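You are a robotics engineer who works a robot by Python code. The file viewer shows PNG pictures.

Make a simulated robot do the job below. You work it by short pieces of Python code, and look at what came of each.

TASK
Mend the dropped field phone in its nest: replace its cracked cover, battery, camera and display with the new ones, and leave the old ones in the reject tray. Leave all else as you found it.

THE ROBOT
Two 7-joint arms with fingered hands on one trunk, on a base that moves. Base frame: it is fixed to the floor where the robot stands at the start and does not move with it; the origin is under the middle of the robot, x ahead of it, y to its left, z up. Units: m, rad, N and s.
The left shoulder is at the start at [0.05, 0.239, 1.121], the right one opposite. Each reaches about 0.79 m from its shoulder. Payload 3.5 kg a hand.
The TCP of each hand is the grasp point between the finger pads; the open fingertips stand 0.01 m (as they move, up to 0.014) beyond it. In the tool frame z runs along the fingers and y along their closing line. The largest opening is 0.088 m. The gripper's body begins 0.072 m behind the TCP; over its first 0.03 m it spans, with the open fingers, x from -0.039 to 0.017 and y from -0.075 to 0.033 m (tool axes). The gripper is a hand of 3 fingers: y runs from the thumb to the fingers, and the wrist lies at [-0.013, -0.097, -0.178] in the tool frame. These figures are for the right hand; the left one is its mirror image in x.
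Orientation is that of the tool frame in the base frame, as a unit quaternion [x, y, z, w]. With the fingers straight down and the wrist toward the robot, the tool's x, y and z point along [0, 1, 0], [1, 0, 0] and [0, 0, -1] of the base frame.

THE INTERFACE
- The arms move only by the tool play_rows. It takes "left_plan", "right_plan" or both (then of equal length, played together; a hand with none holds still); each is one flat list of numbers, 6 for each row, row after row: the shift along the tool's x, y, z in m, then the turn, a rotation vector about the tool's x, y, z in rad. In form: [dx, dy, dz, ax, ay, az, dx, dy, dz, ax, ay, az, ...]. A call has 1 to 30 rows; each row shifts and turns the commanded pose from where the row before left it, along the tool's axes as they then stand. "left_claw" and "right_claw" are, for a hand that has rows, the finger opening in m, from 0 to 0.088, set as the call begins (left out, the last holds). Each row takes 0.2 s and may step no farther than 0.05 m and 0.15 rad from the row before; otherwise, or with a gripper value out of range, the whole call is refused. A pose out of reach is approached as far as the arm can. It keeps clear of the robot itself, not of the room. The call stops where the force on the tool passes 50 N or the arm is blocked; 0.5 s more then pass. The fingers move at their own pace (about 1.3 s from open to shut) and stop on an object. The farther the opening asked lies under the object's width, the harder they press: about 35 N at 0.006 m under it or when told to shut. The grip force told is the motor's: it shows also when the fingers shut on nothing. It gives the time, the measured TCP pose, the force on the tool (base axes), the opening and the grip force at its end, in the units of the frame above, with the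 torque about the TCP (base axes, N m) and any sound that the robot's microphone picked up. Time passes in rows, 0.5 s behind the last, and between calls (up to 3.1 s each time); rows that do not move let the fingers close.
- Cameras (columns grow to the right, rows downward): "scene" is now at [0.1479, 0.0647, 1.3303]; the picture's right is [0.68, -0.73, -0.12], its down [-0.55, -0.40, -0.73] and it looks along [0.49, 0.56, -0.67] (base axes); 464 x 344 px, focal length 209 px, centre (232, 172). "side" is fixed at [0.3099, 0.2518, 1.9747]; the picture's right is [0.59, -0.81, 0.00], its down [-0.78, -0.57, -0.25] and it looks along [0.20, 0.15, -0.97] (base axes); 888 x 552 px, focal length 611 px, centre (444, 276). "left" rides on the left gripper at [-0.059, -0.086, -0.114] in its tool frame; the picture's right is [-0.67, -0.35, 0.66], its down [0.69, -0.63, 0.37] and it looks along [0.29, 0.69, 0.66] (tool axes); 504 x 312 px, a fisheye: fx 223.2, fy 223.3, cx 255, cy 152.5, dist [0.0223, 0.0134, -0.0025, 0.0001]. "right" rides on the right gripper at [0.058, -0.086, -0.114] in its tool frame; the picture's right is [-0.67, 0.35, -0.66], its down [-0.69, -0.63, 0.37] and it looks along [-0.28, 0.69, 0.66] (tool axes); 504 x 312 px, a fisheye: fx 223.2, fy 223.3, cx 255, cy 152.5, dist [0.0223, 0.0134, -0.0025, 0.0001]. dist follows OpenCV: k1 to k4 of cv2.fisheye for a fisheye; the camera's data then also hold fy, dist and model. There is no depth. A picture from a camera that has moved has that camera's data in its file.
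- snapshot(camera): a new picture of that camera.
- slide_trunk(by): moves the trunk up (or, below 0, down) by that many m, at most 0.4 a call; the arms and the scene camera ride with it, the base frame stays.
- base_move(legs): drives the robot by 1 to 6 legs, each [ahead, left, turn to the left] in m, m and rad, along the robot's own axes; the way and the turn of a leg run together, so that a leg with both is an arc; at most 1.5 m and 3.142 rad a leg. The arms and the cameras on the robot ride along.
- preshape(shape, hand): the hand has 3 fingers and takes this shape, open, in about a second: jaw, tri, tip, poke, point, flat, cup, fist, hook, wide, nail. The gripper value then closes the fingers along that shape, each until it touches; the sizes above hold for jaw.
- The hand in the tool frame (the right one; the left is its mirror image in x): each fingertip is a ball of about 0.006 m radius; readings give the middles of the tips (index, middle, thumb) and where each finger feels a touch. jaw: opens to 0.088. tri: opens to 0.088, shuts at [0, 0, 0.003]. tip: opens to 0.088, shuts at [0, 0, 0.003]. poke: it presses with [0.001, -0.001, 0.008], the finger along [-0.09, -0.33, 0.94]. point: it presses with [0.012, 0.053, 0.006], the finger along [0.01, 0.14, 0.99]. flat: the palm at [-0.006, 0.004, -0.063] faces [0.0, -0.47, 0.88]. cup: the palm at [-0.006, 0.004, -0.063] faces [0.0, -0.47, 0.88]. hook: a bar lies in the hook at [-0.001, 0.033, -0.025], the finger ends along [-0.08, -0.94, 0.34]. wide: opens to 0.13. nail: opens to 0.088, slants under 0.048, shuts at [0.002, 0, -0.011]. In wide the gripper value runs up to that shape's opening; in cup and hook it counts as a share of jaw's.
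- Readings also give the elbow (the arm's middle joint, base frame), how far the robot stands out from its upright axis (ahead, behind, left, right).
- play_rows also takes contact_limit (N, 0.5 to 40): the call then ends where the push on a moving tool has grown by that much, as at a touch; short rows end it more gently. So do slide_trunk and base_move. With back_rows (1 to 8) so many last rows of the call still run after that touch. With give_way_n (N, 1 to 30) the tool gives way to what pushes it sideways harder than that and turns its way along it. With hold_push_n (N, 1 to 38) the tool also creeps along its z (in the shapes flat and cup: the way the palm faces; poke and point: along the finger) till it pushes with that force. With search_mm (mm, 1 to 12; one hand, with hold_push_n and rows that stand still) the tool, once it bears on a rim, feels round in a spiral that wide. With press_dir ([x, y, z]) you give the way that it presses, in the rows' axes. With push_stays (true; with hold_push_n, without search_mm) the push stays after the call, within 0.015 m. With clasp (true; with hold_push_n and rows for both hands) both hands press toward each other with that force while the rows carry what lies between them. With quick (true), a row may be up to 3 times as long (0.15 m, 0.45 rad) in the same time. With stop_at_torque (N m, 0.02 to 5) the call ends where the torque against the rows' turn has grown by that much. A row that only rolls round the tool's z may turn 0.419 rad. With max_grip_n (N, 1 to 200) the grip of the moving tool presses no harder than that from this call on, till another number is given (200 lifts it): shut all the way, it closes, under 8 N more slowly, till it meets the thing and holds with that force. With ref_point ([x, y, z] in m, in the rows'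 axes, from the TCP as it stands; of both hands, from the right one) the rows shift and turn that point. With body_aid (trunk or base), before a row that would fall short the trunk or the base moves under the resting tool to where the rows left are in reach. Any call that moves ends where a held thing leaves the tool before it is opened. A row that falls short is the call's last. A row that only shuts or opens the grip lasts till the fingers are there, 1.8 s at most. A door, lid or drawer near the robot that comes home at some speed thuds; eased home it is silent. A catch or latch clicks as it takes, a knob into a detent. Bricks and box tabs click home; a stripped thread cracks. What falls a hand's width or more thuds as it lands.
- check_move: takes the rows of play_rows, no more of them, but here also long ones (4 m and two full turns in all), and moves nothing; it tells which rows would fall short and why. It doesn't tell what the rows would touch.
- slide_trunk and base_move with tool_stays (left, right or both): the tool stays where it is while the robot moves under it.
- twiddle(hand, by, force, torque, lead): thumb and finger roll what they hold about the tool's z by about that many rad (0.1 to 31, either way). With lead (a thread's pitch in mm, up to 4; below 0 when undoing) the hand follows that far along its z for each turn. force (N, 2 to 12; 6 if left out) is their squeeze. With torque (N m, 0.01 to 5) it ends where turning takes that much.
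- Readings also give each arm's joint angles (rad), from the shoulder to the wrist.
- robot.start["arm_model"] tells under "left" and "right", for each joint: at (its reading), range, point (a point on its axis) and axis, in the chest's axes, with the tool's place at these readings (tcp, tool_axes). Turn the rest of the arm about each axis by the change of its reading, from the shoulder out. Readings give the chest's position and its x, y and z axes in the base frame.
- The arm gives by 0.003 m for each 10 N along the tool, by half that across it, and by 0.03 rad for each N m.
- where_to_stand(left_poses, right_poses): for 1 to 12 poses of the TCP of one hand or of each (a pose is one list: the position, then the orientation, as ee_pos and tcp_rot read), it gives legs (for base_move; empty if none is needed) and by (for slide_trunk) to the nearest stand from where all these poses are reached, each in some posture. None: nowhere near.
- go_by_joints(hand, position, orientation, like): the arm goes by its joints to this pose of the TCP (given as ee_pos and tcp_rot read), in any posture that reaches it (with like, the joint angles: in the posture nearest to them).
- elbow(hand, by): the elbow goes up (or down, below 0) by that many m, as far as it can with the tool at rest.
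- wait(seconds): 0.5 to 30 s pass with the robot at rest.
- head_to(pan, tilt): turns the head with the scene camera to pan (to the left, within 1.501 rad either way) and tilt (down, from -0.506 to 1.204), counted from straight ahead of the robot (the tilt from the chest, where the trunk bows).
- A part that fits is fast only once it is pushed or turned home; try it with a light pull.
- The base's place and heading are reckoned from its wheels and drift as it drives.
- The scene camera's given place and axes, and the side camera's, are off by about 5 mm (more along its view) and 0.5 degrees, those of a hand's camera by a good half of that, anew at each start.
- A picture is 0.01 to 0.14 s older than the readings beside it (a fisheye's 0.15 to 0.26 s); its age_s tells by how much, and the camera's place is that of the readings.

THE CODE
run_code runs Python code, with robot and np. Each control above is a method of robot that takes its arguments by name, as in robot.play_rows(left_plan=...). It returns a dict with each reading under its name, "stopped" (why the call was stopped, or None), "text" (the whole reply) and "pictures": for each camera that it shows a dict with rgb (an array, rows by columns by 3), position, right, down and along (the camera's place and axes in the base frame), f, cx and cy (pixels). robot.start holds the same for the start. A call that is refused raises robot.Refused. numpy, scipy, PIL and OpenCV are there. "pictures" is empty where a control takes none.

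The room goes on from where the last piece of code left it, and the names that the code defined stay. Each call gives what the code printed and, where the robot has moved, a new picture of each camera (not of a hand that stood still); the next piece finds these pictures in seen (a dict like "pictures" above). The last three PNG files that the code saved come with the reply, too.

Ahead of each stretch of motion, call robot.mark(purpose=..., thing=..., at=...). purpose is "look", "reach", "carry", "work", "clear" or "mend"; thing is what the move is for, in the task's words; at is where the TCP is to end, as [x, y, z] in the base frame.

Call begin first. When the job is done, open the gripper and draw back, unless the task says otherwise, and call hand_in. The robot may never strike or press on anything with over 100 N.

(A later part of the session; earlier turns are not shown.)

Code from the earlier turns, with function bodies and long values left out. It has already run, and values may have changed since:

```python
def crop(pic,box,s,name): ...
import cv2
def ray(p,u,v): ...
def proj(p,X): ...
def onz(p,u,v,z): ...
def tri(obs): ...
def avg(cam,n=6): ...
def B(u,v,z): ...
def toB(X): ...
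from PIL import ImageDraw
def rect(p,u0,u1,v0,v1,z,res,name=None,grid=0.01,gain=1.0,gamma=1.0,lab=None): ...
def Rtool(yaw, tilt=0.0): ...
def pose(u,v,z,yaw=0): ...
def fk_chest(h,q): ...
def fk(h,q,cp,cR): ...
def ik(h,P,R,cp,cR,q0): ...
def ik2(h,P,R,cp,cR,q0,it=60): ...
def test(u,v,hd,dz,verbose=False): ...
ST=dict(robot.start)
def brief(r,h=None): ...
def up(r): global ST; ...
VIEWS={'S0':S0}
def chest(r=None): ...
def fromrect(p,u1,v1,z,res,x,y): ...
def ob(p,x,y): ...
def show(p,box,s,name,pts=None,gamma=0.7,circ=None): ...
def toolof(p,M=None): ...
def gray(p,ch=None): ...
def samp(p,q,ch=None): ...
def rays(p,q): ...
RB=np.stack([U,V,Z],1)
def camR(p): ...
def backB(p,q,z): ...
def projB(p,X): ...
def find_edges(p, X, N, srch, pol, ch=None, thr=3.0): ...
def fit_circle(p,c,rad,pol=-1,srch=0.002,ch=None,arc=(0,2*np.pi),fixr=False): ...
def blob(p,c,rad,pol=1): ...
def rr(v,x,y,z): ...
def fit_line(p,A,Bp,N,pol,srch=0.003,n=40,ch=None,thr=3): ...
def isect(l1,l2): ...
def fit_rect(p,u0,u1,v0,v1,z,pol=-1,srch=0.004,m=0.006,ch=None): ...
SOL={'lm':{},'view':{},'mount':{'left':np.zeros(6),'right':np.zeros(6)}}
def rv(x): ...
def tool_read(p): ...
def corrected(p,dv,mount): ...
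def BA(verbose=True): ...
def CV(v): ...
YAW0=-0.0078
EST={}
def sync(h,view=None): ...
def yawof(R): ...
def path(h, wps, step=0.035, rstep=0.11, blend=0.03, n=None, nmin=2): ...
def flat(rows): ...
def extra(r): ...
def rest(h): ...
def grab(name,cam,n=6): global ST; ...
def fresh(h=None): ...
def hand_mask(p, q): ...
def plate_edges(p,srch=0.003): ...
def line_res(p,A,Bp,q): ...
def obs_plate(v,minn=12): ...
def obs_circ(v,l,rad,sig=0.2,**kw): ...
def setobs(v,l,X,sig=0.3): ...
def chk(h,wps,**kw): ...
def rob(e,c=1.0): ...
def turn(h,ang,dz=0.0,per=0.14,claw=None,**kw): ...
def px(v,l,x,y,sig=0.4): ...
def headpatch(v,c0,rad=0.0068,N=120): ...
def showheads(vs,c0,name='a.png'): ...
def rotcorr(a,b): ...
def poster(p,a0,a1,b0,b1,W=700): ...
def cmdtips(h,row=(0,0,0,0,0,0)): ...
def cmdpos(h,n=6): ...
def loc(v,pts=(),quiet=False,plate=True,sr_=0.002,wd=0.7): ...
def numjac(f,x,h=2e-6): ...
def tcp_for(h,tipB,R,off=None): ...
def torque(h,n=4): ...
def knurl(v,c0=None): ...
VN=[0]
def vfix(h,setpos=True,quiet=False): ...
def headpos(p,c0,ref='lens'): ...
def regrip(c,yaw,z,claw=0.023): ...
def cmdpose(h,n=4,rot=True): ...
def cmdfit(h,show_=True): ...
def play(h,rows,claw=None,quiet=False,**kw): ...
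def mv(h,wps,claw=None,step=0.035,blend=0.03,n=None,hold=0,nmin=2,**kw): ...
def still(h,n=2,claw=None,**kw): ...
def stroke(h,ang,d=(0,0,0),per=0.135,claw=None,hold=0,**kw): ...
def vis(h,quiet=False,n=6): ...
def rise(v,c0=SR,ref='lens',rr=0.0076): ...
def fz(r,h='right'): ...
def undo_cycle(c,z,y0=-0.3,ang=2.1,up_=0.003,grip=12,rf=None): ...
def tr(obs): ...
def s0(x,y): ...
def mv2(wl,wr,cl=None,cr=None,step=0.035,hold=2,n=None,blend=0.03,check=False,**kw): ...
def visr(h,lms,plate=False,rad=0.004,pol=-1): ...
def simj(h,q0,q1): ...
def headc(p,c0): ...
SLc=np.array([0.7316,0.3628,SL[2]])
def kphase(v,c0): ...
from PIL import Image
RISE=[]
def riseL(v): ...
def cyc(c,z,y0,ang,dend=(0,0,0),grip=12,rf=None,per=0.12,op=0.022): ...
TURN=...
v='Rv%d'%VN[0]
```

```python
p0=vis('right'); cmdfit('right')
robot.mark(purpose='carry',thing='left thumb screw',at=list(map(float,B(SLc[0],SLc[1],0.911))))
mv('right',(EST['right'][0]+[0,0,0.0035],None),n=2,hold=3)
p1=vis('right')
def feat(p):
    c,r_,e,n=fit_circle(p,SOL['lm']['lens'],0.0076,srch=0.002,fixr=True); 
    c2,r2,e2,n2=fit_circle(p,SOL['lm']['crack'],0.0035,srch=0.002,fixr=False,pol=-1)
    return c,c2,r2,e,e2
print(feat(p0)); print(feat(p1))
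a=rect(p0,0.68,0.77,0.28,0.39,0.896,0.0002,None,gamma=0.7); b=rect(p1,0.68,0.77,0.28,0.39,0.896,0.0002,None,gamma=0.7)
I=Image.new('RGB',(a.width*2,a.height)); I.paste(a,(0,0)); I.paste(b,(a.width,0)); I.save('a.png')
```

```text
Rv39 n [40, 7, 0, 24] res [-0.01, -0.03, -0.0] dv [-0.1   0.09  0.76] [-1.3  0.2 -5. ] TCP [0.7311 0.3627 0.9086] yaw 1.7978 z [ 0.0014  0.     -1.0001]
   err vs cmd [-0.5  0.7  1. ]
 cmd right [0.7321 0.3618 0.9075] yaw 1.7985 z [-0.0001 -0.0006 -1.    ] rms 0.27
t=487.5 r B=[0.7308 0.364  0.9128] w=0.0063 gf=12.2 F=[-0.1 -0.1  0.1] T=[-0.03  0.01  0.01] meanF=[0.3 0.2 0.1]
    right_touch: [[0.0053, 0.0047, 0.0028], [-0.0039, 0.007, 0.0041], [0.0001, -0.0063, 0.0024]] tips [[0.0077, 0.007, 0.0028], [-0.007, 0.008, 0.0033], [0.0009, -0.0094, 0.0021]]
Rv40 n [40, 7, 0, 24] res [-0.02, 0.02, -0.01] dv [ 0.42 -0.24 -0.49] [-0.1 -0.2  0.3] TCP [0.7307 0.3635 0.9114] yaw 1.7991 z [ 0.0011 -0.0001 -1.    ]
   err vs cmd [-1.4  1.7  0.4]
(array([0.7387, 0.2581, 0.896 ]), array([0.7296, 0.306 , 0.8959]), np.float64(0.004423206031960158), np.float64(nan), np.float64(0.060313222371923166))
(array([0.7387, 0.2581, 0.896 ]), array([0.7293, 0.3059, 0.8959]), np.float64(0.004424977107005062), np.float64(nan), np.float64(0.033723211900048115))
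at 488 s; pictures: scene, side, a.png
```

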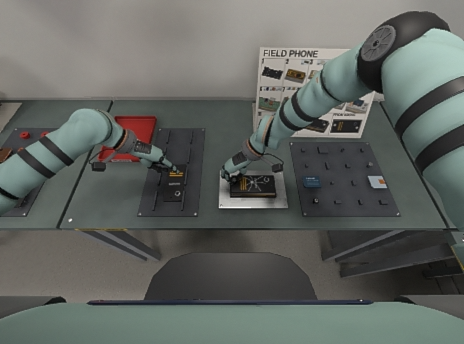

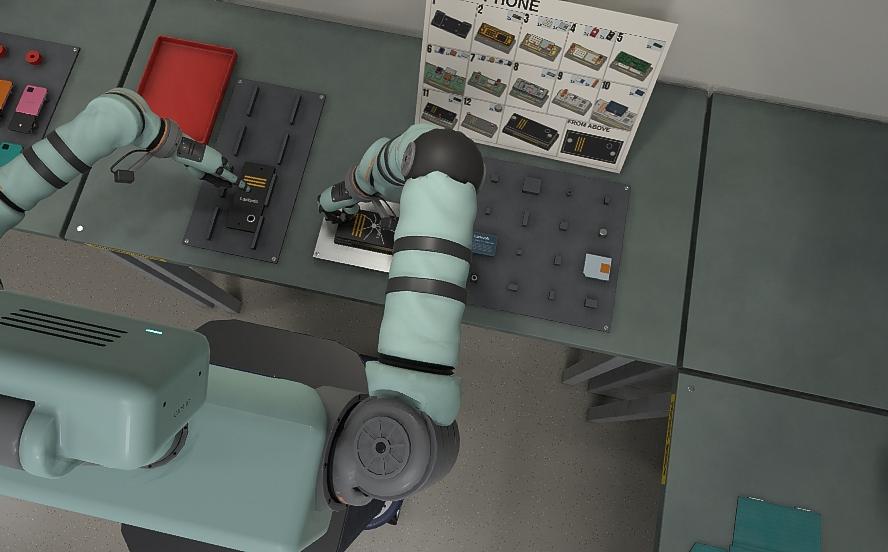

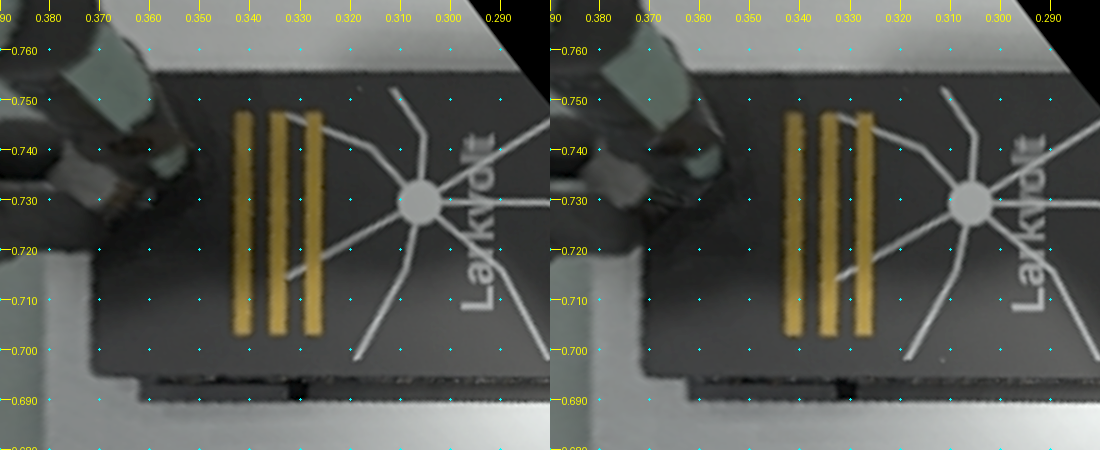

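```python
h2=SOL['lm']['h2']; print(h2)
c=EST['right'][0]
wps=[((c[0]-0.0005,c[1]-0.0005,0.935),Rtool(1.8)),((0.78,0.22,0.955),Rtool(1.1)),((h2[0],h2[1]+0.01,0.925),Rtool(0.3)),((h2[0],h2[1],0.893),Rtool(0.3))]
chk('right',wps,step=0.04)
print(len(path('right',wps,step=0.04)[0]))
print(where:=robot.where_to_stand(right_poses=[pose(h2[0],h2[1],0.876,0.3)])['text'])
```

```text
[ 0.8827 -0.0457  0.8685]
every row is in reach
right fingertips at the last pose, as now bent (base frame): [[0.824, 0.331, 0.89], [0.834, 0.32, 0.89], [0.816, 0.313, 0.891]]
17
legs: []
by: -0.2
at 488 s; pictures: scene, side
```

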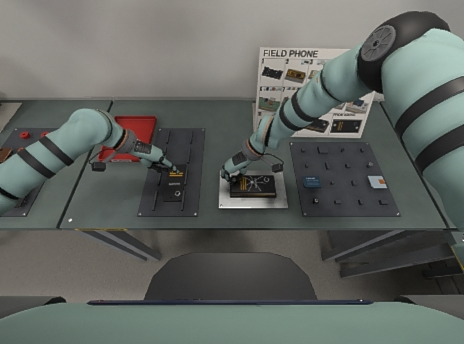

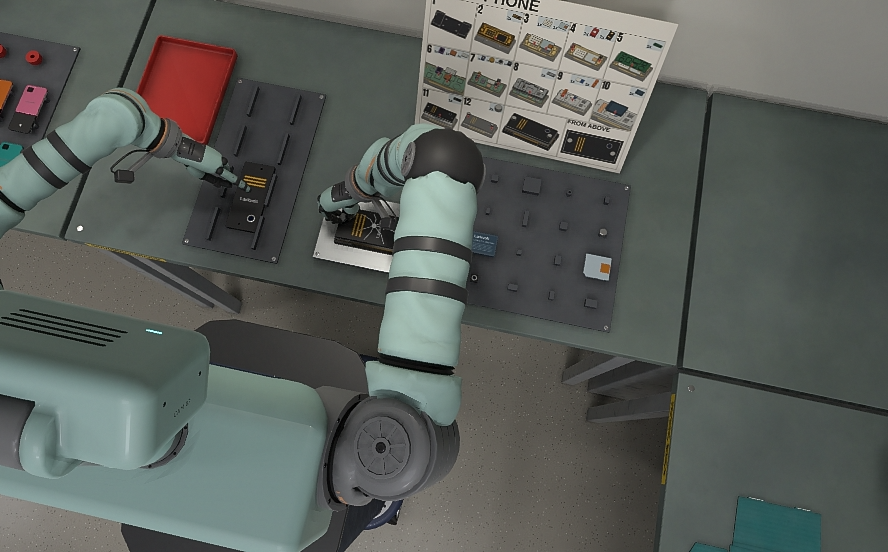

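```python
rows,_=path('right',wps+[((h2[0],h2[1],0.872),Rtool(0.3))],step=0.04); t=robot.check_move(right_plan=flat(rows))['text']; print(t)
if t.startswith('every'):
    robot.mark(purpose='carry',thing='left thumb screw',at=list(map(float,B(h2[0],h2[1],0.876))))
    r=mv('right',wps,step=0.033,hold=3); print(r['right_joint angles'])
    grab('H2a','right'); p=CV('H2a'); print(toB(p['tp']))
    show(p,(190,140,330,250),6,'a.png',pts=[RB@h2])
    Image.fromarray(p['rgb']).resize((1008,624),Image.LANCZOS).save('b.png')
```

```text
every row is in reach
right fingertips at the last pose, as now bent (base frame): [[0.824, 0.331, 0.869], [0.834, 0.32, 0.869], [0.816, 0.314, 0.87]]
t=492.0 r B=[ 0.8828 -0.0469  0.8919] w=0.0052 gf=12.0 F=[-0.7 -0.8  0.5] T=[ 0.03  0.03 -0.01] meanF=[ 0.5 -0.1 -0.1]
    right_touch: [[0.0057, 0.0049, 0.0022], [-0.0054, 0.0064, 0.003], [-0.0016, -0.006, 0.0021]] tips [[0.009, 0.0072, 0.0023], [-0.007, 0.008, 0.0033], [-0.0007, -0.0099, 0.002]]
[1.351, 0.96, -2.363, 1.028, 0.602, 0.305, 1.361]
[ 0.8824 -0.0467  0.8929]
at 492 s; pictures: scene, right, side, a.png, b.png
```

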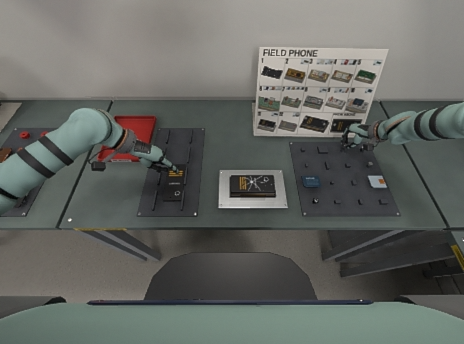

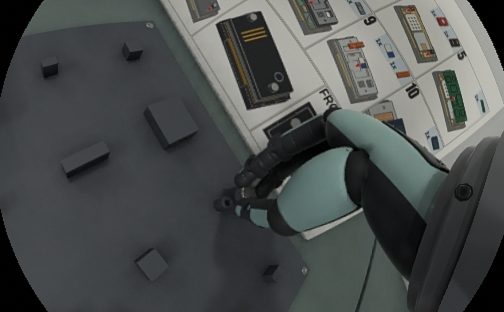

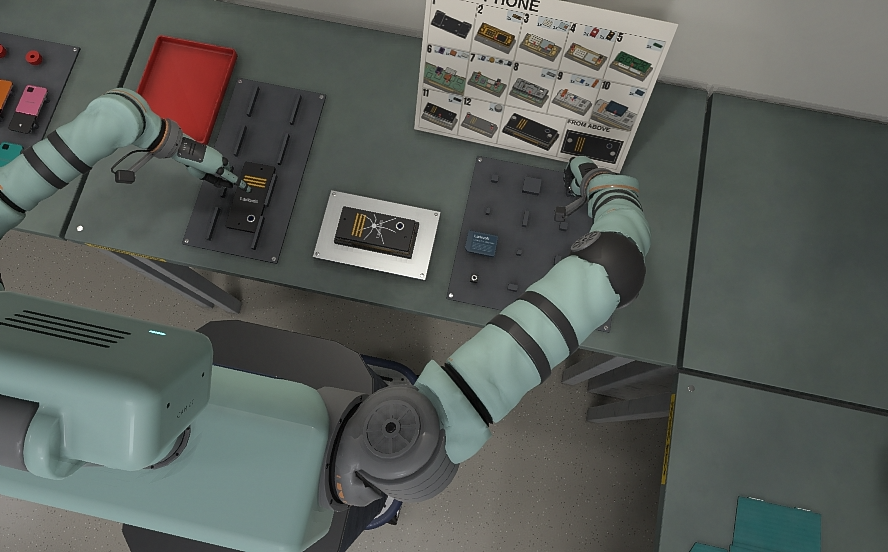

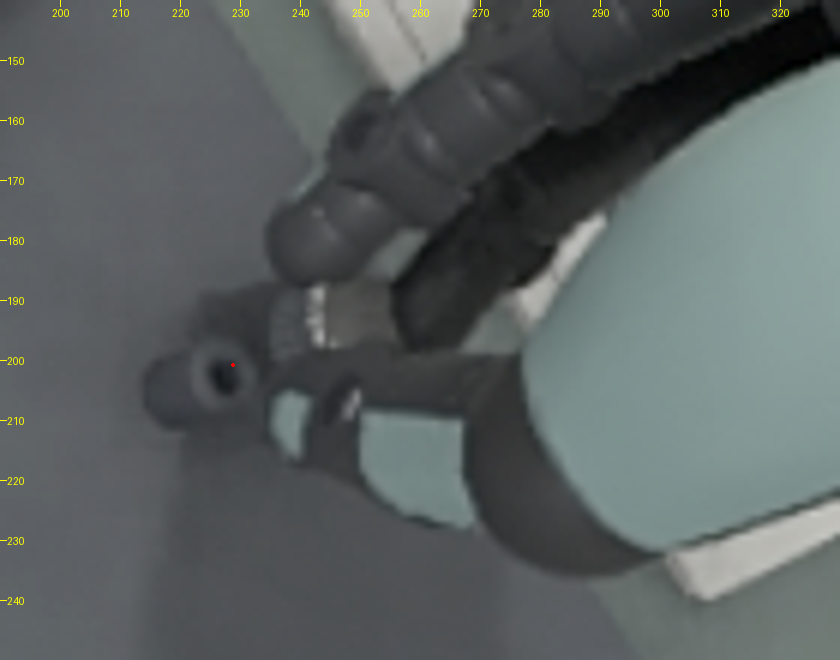

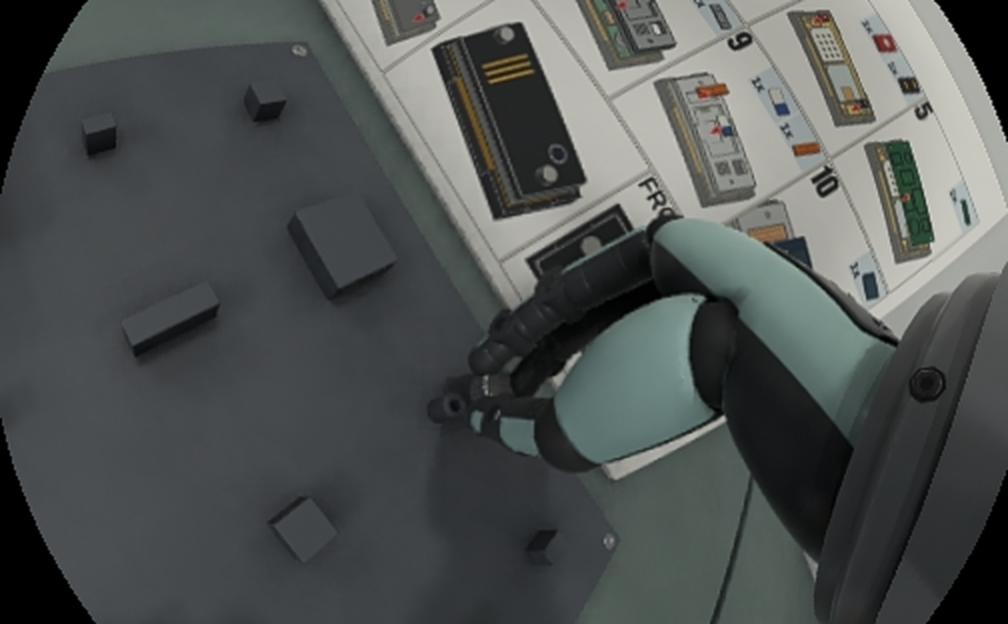

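```python
p=CV('H2a')
for z in (0.866,0.867,0.868): print(z,backB(p,np.array([227.2,202.6]),z))
# fit mat corners for view correction
print(backB(p,np.array([[150.,25.],[305.,270.5]]),0.8558),SOL['lm']['RFL'],SOL['lm']['RFR'])
def circ3(T):
    T=np.array(T)[:,:2]; A=2*(T[1:]-T[0]); b=(T[1:]**2).sum(1)-(T[0]**2).sum(); c=np.linalg.solve(A,b); return c,np.linalg.norm(T[0]-c)
print(circ3(ST['right_touch']))
def axis_held(h,n=6):
    C=[];D=[]
    for _ in range(n):
        r=robot.snapshot(camera='scene')
        if h+'_touch' in r and len(r[h+'_touch'])==3: C.append(np.r_[circ3(r[h+'_touch'])[0],circ3(r[h+'_touch'])[1]])
        if h+'_fingertips' in r: D.append(np.r_[circ3(r[h+'_fingertips'])[0],circ3(r[h+'_fingertips'])[1]])
    return np.array(C),np.array(D)
print(axis_held('right'))
crop(p,(210,180,270,220),14,'a.png')
show(p,(205,175,275,225),13,'a.png',pts=[p['tp']+p['tR']@np.array([-0.0003,0.0008,z]) for z in (0.001,0.009,0.016,0.026)],gamma=0.55)
```

```text
0.866 [ 0.8823 -0.0465  0.866 ]
0.867 [ 0.8816 -0.0462  0.867 ]
0.868 [ 0.8809 -0.046   0.868 ]
[[ 0.9197  0.1372  0.8558]
 [ 0.9183 -0.1574  0.8558]] [0.9208 0.1377 0.8558] [ 0.9191 -0.1565  0.8558]
(array([-0.0005,  0.0011]), np.float64(0.007221868846078209))
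(array([], dtype=float64), array([], dtype=float64))
at 492 s; pictures: a.png
```

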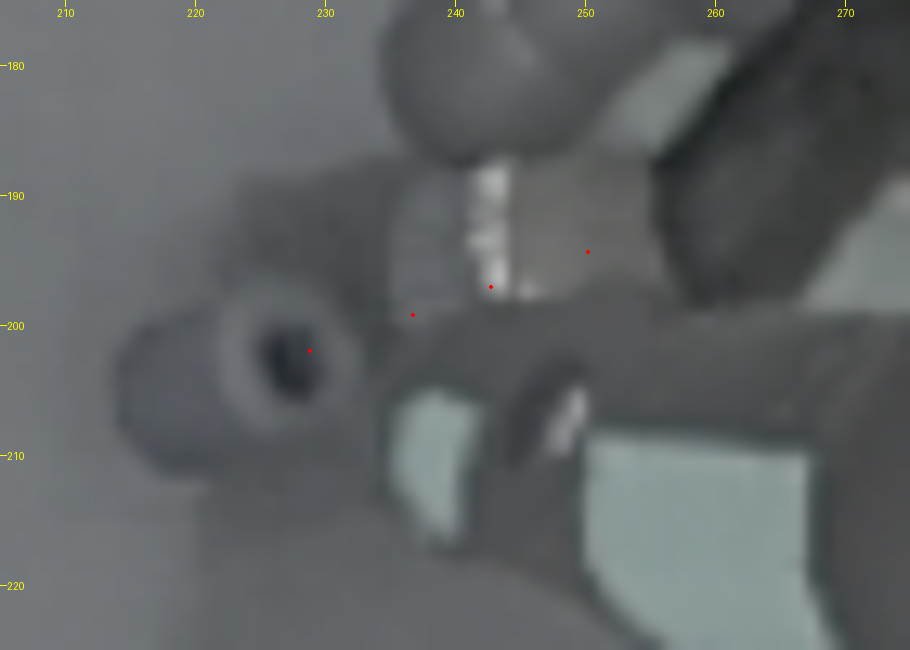

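```python
c=EST['right'][0]
r=mv('right',(c+[-0.0014,0.0005,-0.0065],None),n=3,hold=3)
grab('H2b','right'); p=CV('H2b'); print(toB(p['tp']), circ3(ST['right_touch']))
show(p,(205,175,275,225),13,'a.png',pts=[p['tp']+p['tR']@np.array([-0.0003,0.0008,z]) for z in (0.001,0.009,0.016,toB(p['tp'])[2]-0.867)],gamma=0.55)
```

```text
t=493.3 r B=[ 0.8814 -0.0462  0.8855] w=0.0060 gf=11.9 F=[-0.5  0.4 -0.6] T=[ 0.02 -0.01  0.01] meanF=[ 0.1 -0.1 -0.4]
    right_touch: [[0.0055, 0.0046, 0.0027], [-0.004, 0.0059, 0.003], [-0.0005, -0.0056, 0.0023]] tips [[0.008, 0.0062, 0.0025], [-0.007, 0.008, 0.0033], [-0.0007, -0.0099, 0.002]]
[ 0.881  -0.0461  0.8861] (array([0.0002, 0.0009]), np.float64(0.0065138169052245554))
at 493 s; pictures: scene, right, side, a.png
```

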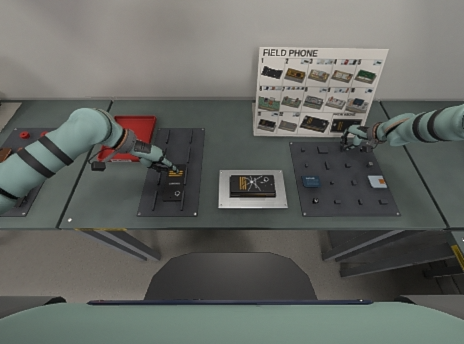

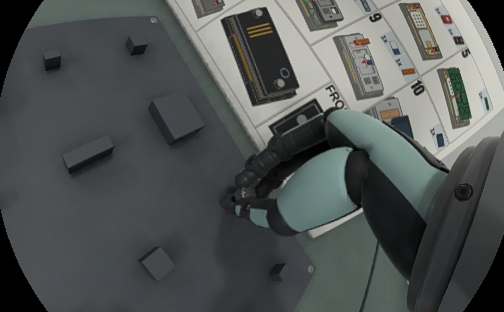

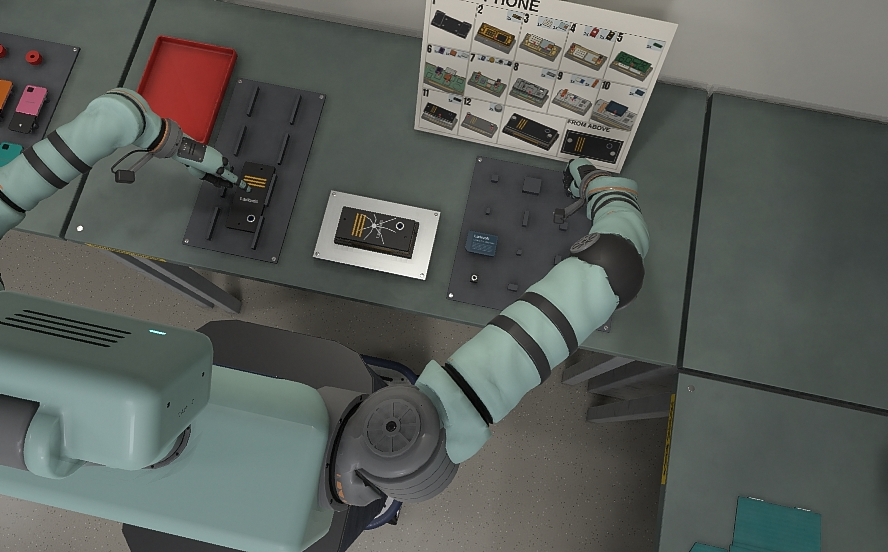

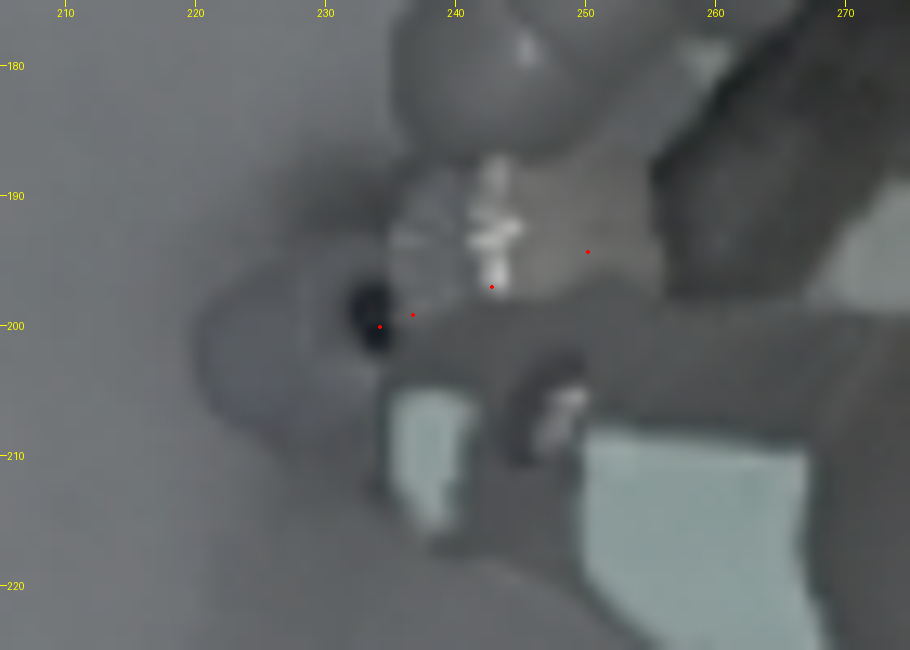

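```python
c=EST['right'][0]
r=mv('right',(c+[0.0001,0.0002,-0.012],None),n=8,contact_limit=2)
r=robot.wait(seconds=0.5); up(r); brief(r,'right')
grab('H2c','right'); p=CV('H2c'); print(toB(p['tp']))
show(p,(205,175,275,225),13,'a.png',gamma=0.55)
```

```text
t=495.1 r B=[ 0.8817 -0.0455  0.8761] w=0.0061 gf=11.7 F=[-0.8  0.5  1.5] T=[0.03 0.01 0.  ]
    right_touch: [[0.0063, 0.0048, 0.003], [-0.0048, 0.0053, 0.003], [-0.0004, -0.0054, 0.0022]] tips [[0.008, 0.0062, 0.0025], [-0.007, 0.008, 0.0033], [-0.0007, -0.0099, 0.002]]
t=495.6 stop=None
 right B=[ 0.8817 -0.0456  0.8761] w=0.0061 gf=12.1 F=[-0.  -0.1  1.1] T=[0.02 0.   0.  ]
[ 0.8817 -0.046   0.8758]
at 496 s; pictures: scene, right, side, a.png
```

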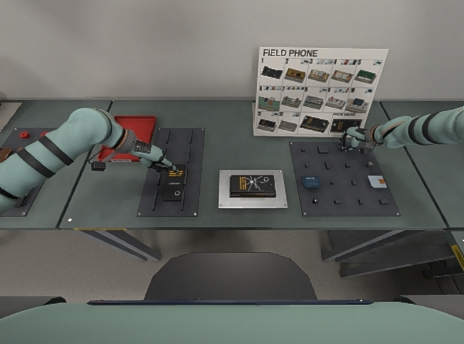

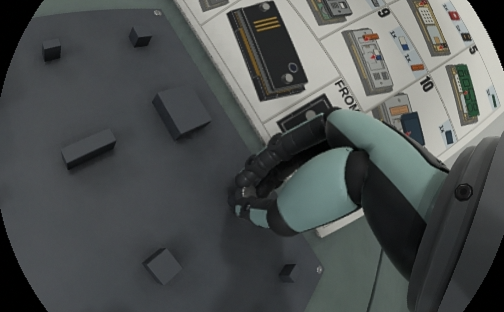

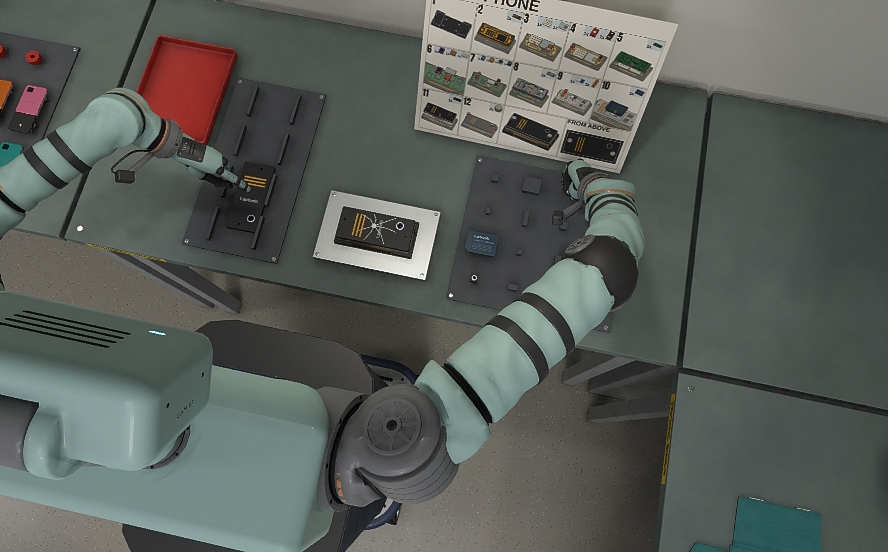

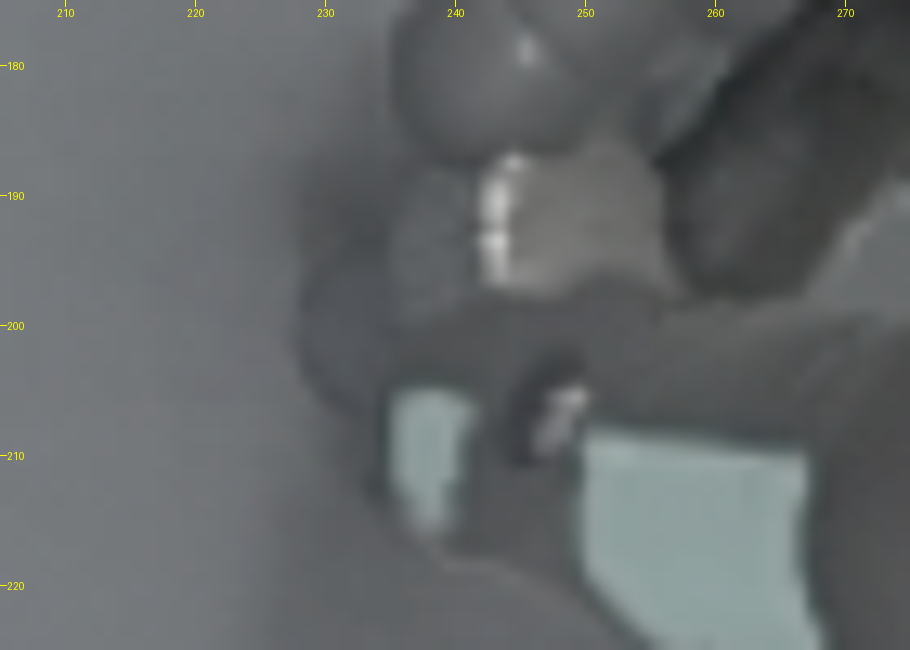

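```python
def rectv(p,axis,val,a0,a1,z0,z1,res,name=None,gamma=0.6,grid=0.005):
    # vertical plane: axis 'u' const (horizontal coordinate v, left = high v) or 'v' const (horizontal coordinate u)
    zs=np.arange(z1,z0,-res)-res/2; As=np.arange(a1,a0,-res)-res/2
    AA,ZZ=np.meshgrid(As,zs)
    X=np.stack([0*AA+val,AA,ZZ],-1) if axis=='u' else np.stack([AA,0*AA+val,ZZ],-1)
    q=projB(p,X)-0.5
    im=cv2.remap(p['rgb'],q[...,0].astype(np.float32),q[...,1].astype(np.float32),cv2.INTER_CUBIC)
    I=Image.fromarray((255*(im/255.)**gamma).astype(np.uint8)); d=ImageDraw.Draw(I)
    for z in np.arange(np.ceil(z0/grid)*grid,z1,grid):
        y=(z1-z)/res; d.line([(0,y),(10,y)],fill=(255,255,0)); d.text((12,y-5),'%.3f'%z,fill=(255,255,0))
        for a in np.arange(np.ceil(a0/0.01)*0.01,a1,0.01):
            x=(a1-a)/res; d.point([(x,y),(x+1,y),(x-1,y)],fill=(0,255,255))
    for a in np.arange(np.ceil(a0/0.01)*0.01,a1,0.01):
        x=(a1-a)/res; d.line([(x,0),(x,10)],fill=(255,255,0)); d.text((x-14,12),'%.3f'%a,fill=(255,255,0))
    if name: I.save(name)
    return I
def stack(Is,name,vert=True):
    W=max(i.width for i in Is) if vert else sum(i.width for i in Is); H=sum(i.height for i in Is) if vert else max(i.height for i in Is)
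    I=Image.new('RGB',(W,H)); o=0
    for i in Is: I.paste(i,(0,o) if vert else (o,0)); o+=i.height if vert else i.width
    I.save(name)
print([(k,np.round(toB(CV(k)['position']),3).tolist()) for k in VIEWS if k[0] in 'RL'][:70])
stack([rectv(CV('Rv36'),'v',0.3735,0.68,0.77,0.855,0.905,0.0001)],'a.png')
grab('S5','side'); 
print(SOL['view'].keys())
```

```text
[('L0', [0.383, 0.256, 1.102]), ('R0', [0.322, -0.07, 1.168]), ('R1', [0.653, 0.442, 1.337]), ('L1', [0.577, 0.765, 1.272]), ('R2', [0.634, 0.305, 1.083]), ('R3', [0.634, 0.302, 1.033]), ('R4', [0.635, 0.304, 1.015]), ('R5', [0.636, 0.304, 1.015]), ('R6', [0.666, 0.331, 1.021]), ('R7', [0.666, 0.331, 1.016]), ('R8', [0.673, 0.151, 1.013]), ('R9', [0.674, 0.15, 1.013]), ('Ra', [0.664, 0.329, 1.033]), ('Rb', [0.664, 0.328, 1.014]), ('Rc', [0.683, 0.15, 1.014]), ('Rd', [0.684, 0.151, 1.015]), ('Re', [0.641, 0.309, 1.022]), ('Rf', [0.641, 0.308, 1.014]), ('Rg', [0.626, 0.281, 1.014]), ('Rh', [0.627, 0.282, 1.018]), ('Ri', [0.618, 0.238, 1.013]), ('La', [0.656, 0.429, 1.068]), ('Rj', [0.626, 0.283, 1.02]), ('Rk', [0.626, 0.284, 1.02]), ('Rl', [0.624, 0.283, 1.019]), ('Lb', [0.658, 0.43, 1.012]), ('Rm', [0.625, 0.283, 1.013]), ('Rn', [0.625, 0.283, 1.013]), ('Ro', [0.625, 0.284, 1.015]), ('Lc', [0.658, 0.429, 1.012]), ('Rp', [0.617, 0.255, 1.014]), ('Rq', [0.624, 0.205, 1.017]), ('Ld', [0.658, 0.43, 1.013]), ('Rr', [0.64, 0.308, 1.016]), ('Rs', [0.618, 0.269, 1.011]), ('Rt', [0.63, 0.191, 1.012]), ('Ru', [0.63, 0.19, 1.012]), ('Rv1', [0.654, 0.321, 1.014]), ('Rv2', [0.637, 0.183, 1.015]), ('Rv3', [0.657, 0.324, 1.014]), ('Rv4', [0.635, 0.184, 1.014]), ('Rv5', [0.657, 0.324, 1.014]), ('Rv6', [0.657, 0.324, 1.014]), ('Rv7', [0.657, 0.324, 1.014]), ('Rv8', [0.636, 0.183, 1.015]), ('Rv9', [0.657, 0.323, 1.014]), ('Rv10', [0.638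, 0.184, 1.015]), ('Rv11', [0.637, 0.183, 1.015]), ('Rv12', [0.657, 0.324, 1.015]), ('Rv13', [0.656, 0.323, 1.014]), ('Rv14', [0.68, 0.148, 1.016]), ('Rv15', [0.658, 0.323, 1.015]), ('Rv16', [0.657, 0.322, 1.016]), ('Rv17', [0.655, 0.323, 1.019]), ('Rv18', [0.657, 0.323, 1.021]), ('Rv19', [0.656, 0.324, 1.015]), ('Rv20', [0.68, 0.15, 1.018]), ('Rv21', [0.679, 0.15, 1.033]), ('Le', [0.658, 0.429, 1.012]), ('Lf', [0.67, 0.665, 1.072]), ('Rv22', [0.663, 0.441, 1.023]), ('Rv23', [0.664, 0.439, 1.023]), ('Rv24', [0.663, 0.437, 1.014]), ('Rv25', [0.662, 0.436, 1.012]), ('Rv26', [0.633, 0.357, 1.014]), ('Rv27', [0.65, 0.421, 1.015]), ('Rv28', [0.631, 0.382, 1.013]), ('Rv29', [0.711, 0.262, 1.014]), ('Rv30', [0.675, 0.446, 1.013]), ('Rv31', [0.707, 0.461, 1.015])]
dict_keys(['C1', 'L1', 'R1', 'R2', 'S0', 'R3', 'R4', 'R5', 'R6', 'R7', 'R8', 'R9', 'Ra', 'Rb', 'Rc', 'Rd', 'Re', 'Rf', 'Rg', 'Rh', 'Ri', 'Rj', 'La', 'Rk', 'Rl', 'Rm', 'Rn', 'Ro', 'Rp', 'Rq', 'Rr', 'Rs', 'Rt', 'Ru', 'Rv1', 'Rv2', 'Rv3', 'Rv4', 'Rv5', 'Rv6', 'Rv7', 'Rv8', 'Rv9', 'Rv10', 'Rv11', 'Rv12', 'Rv13', 'Rv14', 'Rv15', 'Rv16', 'Rv17', 'Rv18', 'Rv19', 'Rv20', 'Rv21', 'Le', 'Lf', 'Pa', 'Rv22', 'Rv23', 'Rv24', 'Rv25', 'Rv26', 'Rv27', 'Rv28', 'Rv29', 'Rv30', 'Rv31', 'Rv32', 'Rv33', 'Rv34', 'Rv35', 'Rv36', 'Rv37', 'Rv38', 'Rv39', 'Rv40'])
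at 496 s; pictures: a.png
```

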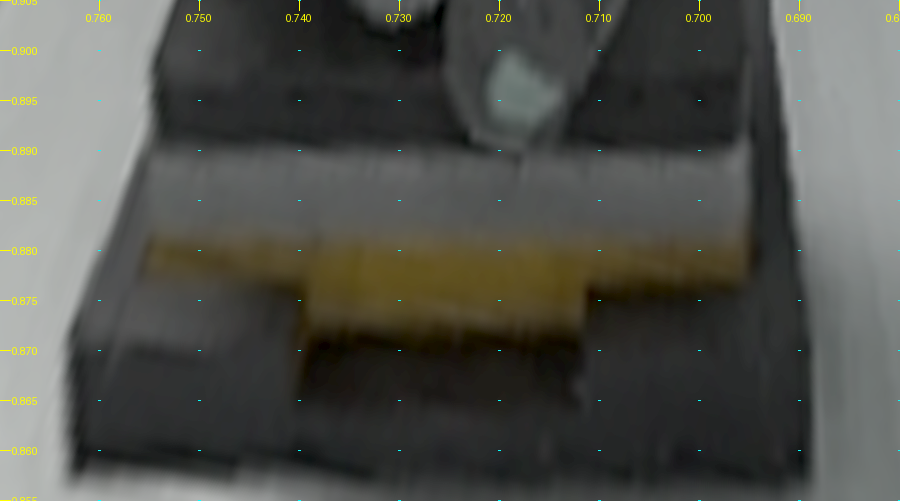

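```python
stack([rectv(CV(v),'u',0.695,0.225,0.385,0.858,0.903,0.00014) for v in ('Rs','Rv28','R3')],'a.png')
SOL['view']['S5']=SOL['view']['S0']
p=CV('S0')
stack([rect(p,0.80,1.08,0.66,0.89,0.875,0.0005,None,grid=0.02),rect(CV('L1'),0.80,1.08,0.66,0.89,0.875,0.0005,None,grid=0.02)],'b.png',vert=False)
```

```text
at 496 s; pictures: a.png, b.png
```

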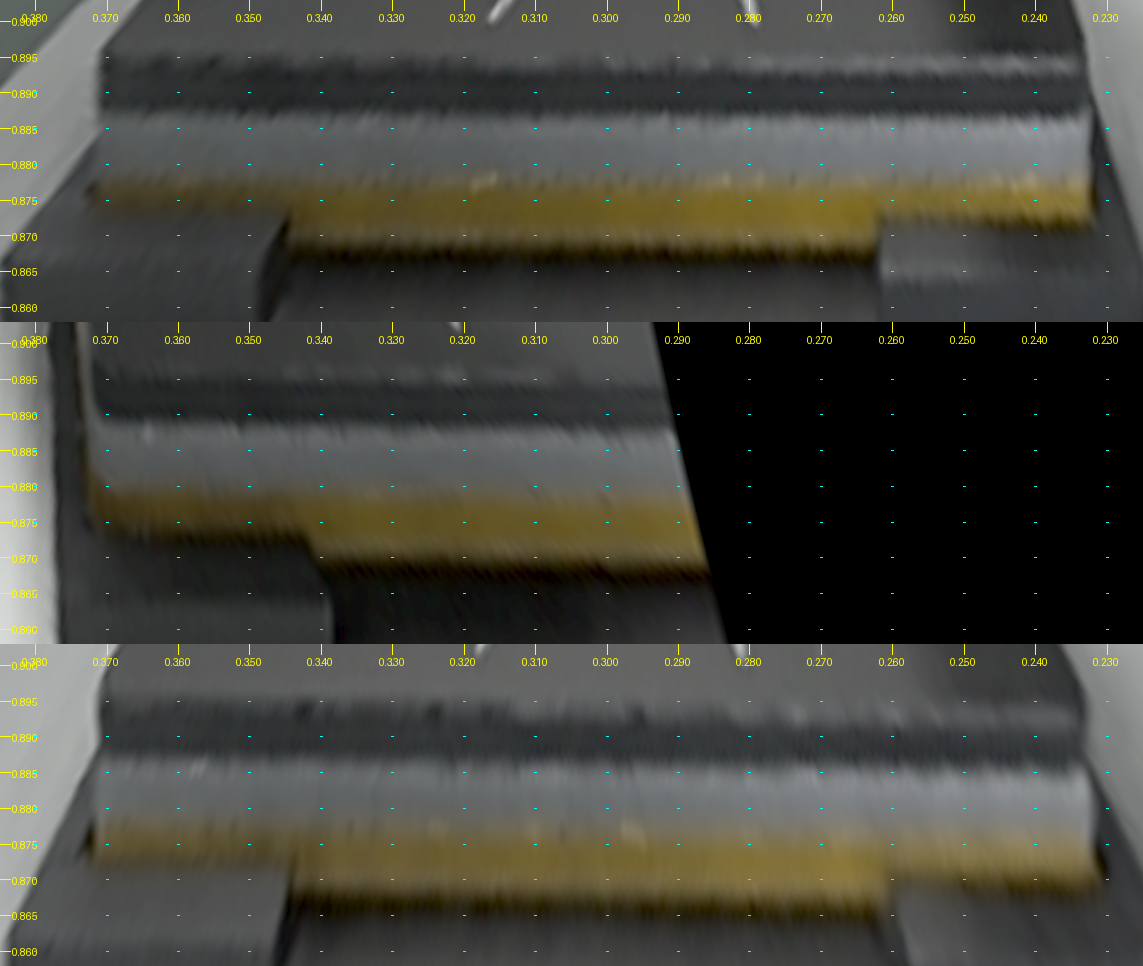

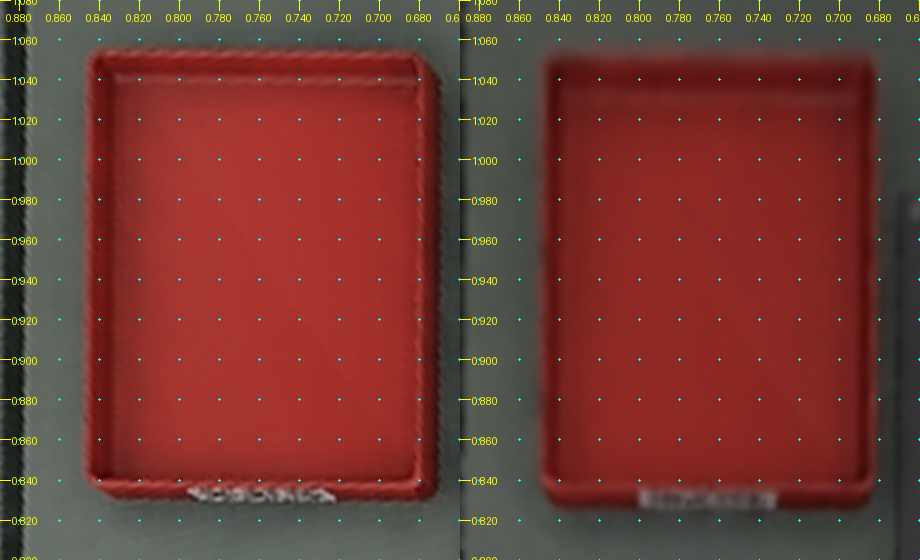

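```python
robot.mark(purpose='clear',thing='left thumb screw',at=list(map(float,B(0.79,0.03,0.95))))
still('right',1,claw=0.024); cmdfit('right'); cmdfit('left')
CC=np.array([0.725,0.3025])
wl=[((0.73,0.40,0.965),Rtool(-0.4)),((CC[0],CC[1],0.925),Rtool(YAW0))]
chk('left',wl+[((CC[0],CC[1],0.895),None),((CC[0],CC[1],0.95),None),((0.95,0.763,0.93),None),((0.95,0.763,0.864),None)],step=0.049)
for u in (0.95,0.96,0.97,0.98,1.0):
    rows,_=path('left',[((u,0.763,0.93),Rtool(YAW0)),((u,0.763,0.862),None)],step=0.045); print(u,robot.check_move(left_plan=flat(rows))['text'].split('\n')[0])
```

```text
t=497.0 r B=[ 0.8818 -0.0462  0.8757] w=0.0226 gf=0.1 F=[ 0.8 -0.  -0.4] T=[ 0.03 -0.   -0.02] meanF=[0.2 0.1 0.8]
 cmd right [ 0.8814 -0.0452  0.8739] yaw 0.3002 z [ 0.0001  0.0004 -1.    ] rms 0.24
 cmd left [0.7392 0.5845 0.9547] yaw -1.4950 z [-0.0013  0.0029 -1.    ] rms 0.24
every row is in reach
left fingertips at the last pose, as now bent (base frame): [[0.607, 1.096, 0.864], [0.545, 1.09, 0.912], [0.584, 1.082, 0.886]]
0.95 every row is in reach
0.96 every row is in reach
0.97 left hand would fall short: row 17 (row 17: the arm is stretched; short by 0.005 m and 0.0 rad; the last pose is in reach with the trunk moved by -0.1 m; with body_aid the robot looks for a place from which the rows are in reach)
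0.98 left hand would fall short: row 16, 17 (row 16: the arm is stretched; short by 0.015 m and 0.0 rad; the last pose is in reach with the trunk moved by -0.1 m; with body_aid the robot looks for a place from which the rows are in reach)
1.0 left hand would fall short: row 15, 16, 17 (row 15: the arm is stretched; short by 0.023 m and 0.052 rad; the last pose is in reach with the trunk moved by -0.15 m; with body_aid the robot looks for a place from which the rows are in reach)
at 497 s; pictures: scene, right, side
```

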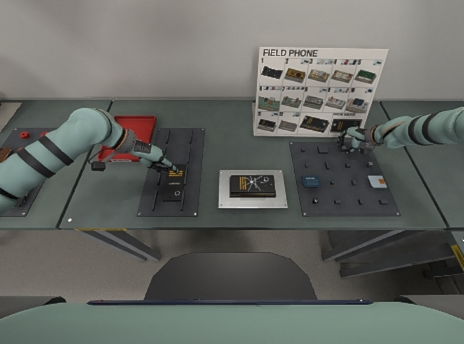

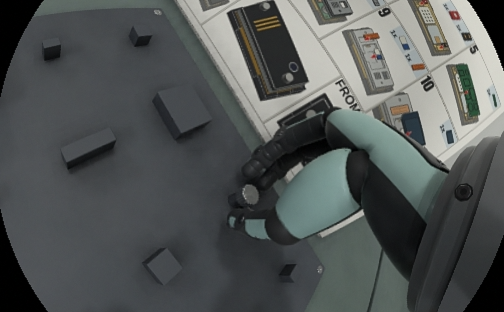

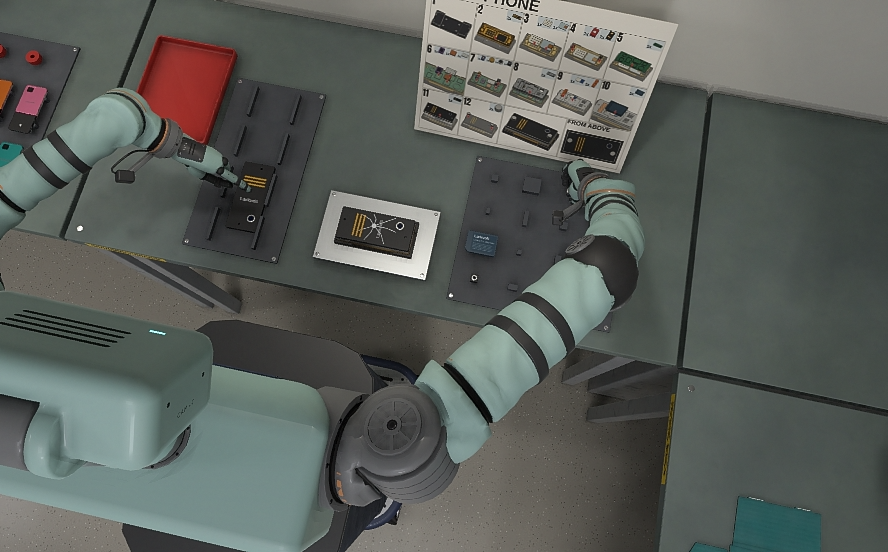

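```python
grab('H2d','right')
robot.mark(purpose='reach',thing='cracked cover',at=list(map(float,B(CC[0],CC[1],0.8955))))
r=up(robot.preshape(shape='jaw',hand='left')); brief(r,'left'); cmdfit('left')
c=EST['right'][0]
wr=[((c[0],c[1],0.915),Rtool(0.3)),((0.77,0.0,0.95),Rtool(YAW0))]
mv2(wl,wr,check=True)
r=mv2(wl,wr,cl=0.076,hold=3)
pL=vis('left'); grab('Rw','right')
show(pL,(130,90,390,300),4,'a.png')
```

```text
t=497.9 stop=None
 left B=[0.7388 0.5841 0.9554] w=0.0789 gf=0.1 F=[ 0.5 -0.4 -0.5] T=[-0.03 -0.03  0.01]
 cmd left [0.7392 0.5846 0.9546] yaw -1.4950 z [-0.0016  0.0028 -1.    ] rms 0.53
every row is in reach
left fingertips at the last pose, as now bent (base frame): [[0.583, 0.588, 0.922], [0.579, 0.602, 0.921], [0.492, 0.552, 0.924]]
right fingertips at the last pose, as now bent (base frame): [[0.716, 0.329, 0.946], [0.722, 0.316, 0.947], [0.686, 0.307, 0.947]]
t=503.7 stop=None
 left B=[0.7234 0.3032 0.9242] w=0.0771 gf=0.0 F=[ 0.1 -0.2  0.5] T=[ 0.01 -0.02  0.01]
 right B=[ 0.7698 -0.0013  0.9513] w=0.0227 gf=0.1 F=[-0.4  0.1 -1. ] T=[-0.    0.02  0.  ]
Lv41 n [38, 26, 50, 16] res [-0.04, 0.06, 0.01, 0.06] dv [ 0.92 -0.99  0.12] [ 1.2  2.1 -0.4] TCP [0.7246 0.302  0.9237] yaw -0.0105 z [-0.0014  0.0037 -1.    ]
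   err vs cmd [-0.4 -0.5 -1.3]
at 504 s; pictures: scene, right, left, side, a.png
```

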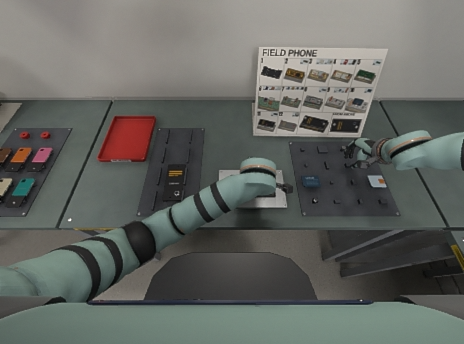

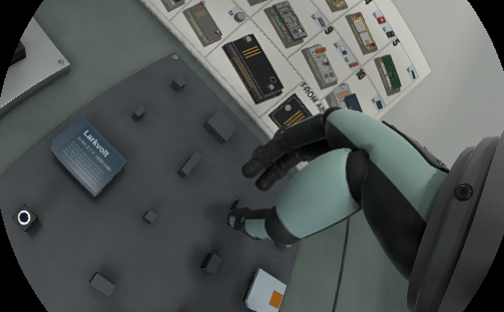

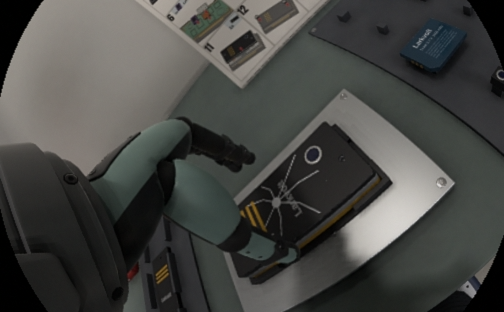

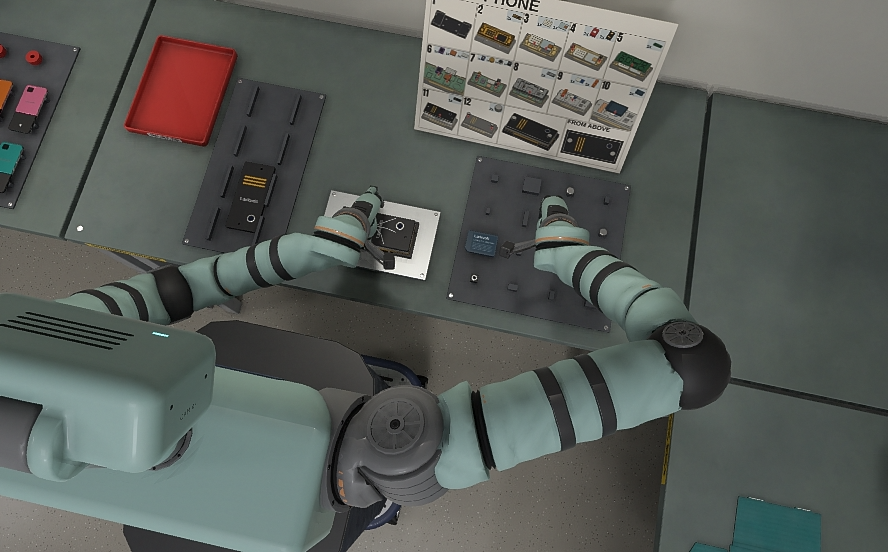

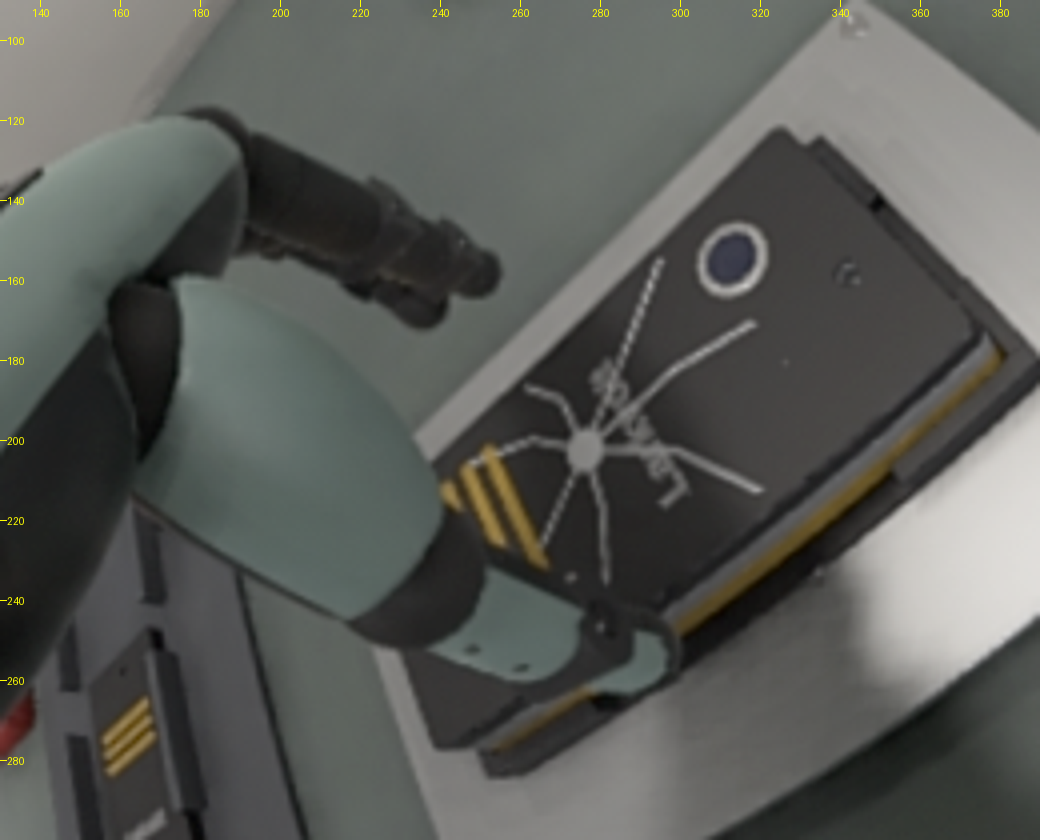

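```python
rect(pL,0.68,0.77,0.22,0.385,0.896,0.00015,'a.png',gamma=0.6)
print(ST['left_fingertips'],ST['left_joint angles'])
```

```text
[[-0.0038, 0.0412, 0.0049], [0.0094, 0.0443, 0.0032], [-0.0001, -0.045, 0.0027]] [0.518, -0.023, -0.925, 1.627, 0.445, -1.944, 1.689]
at 504 s; pictures: a.png
```

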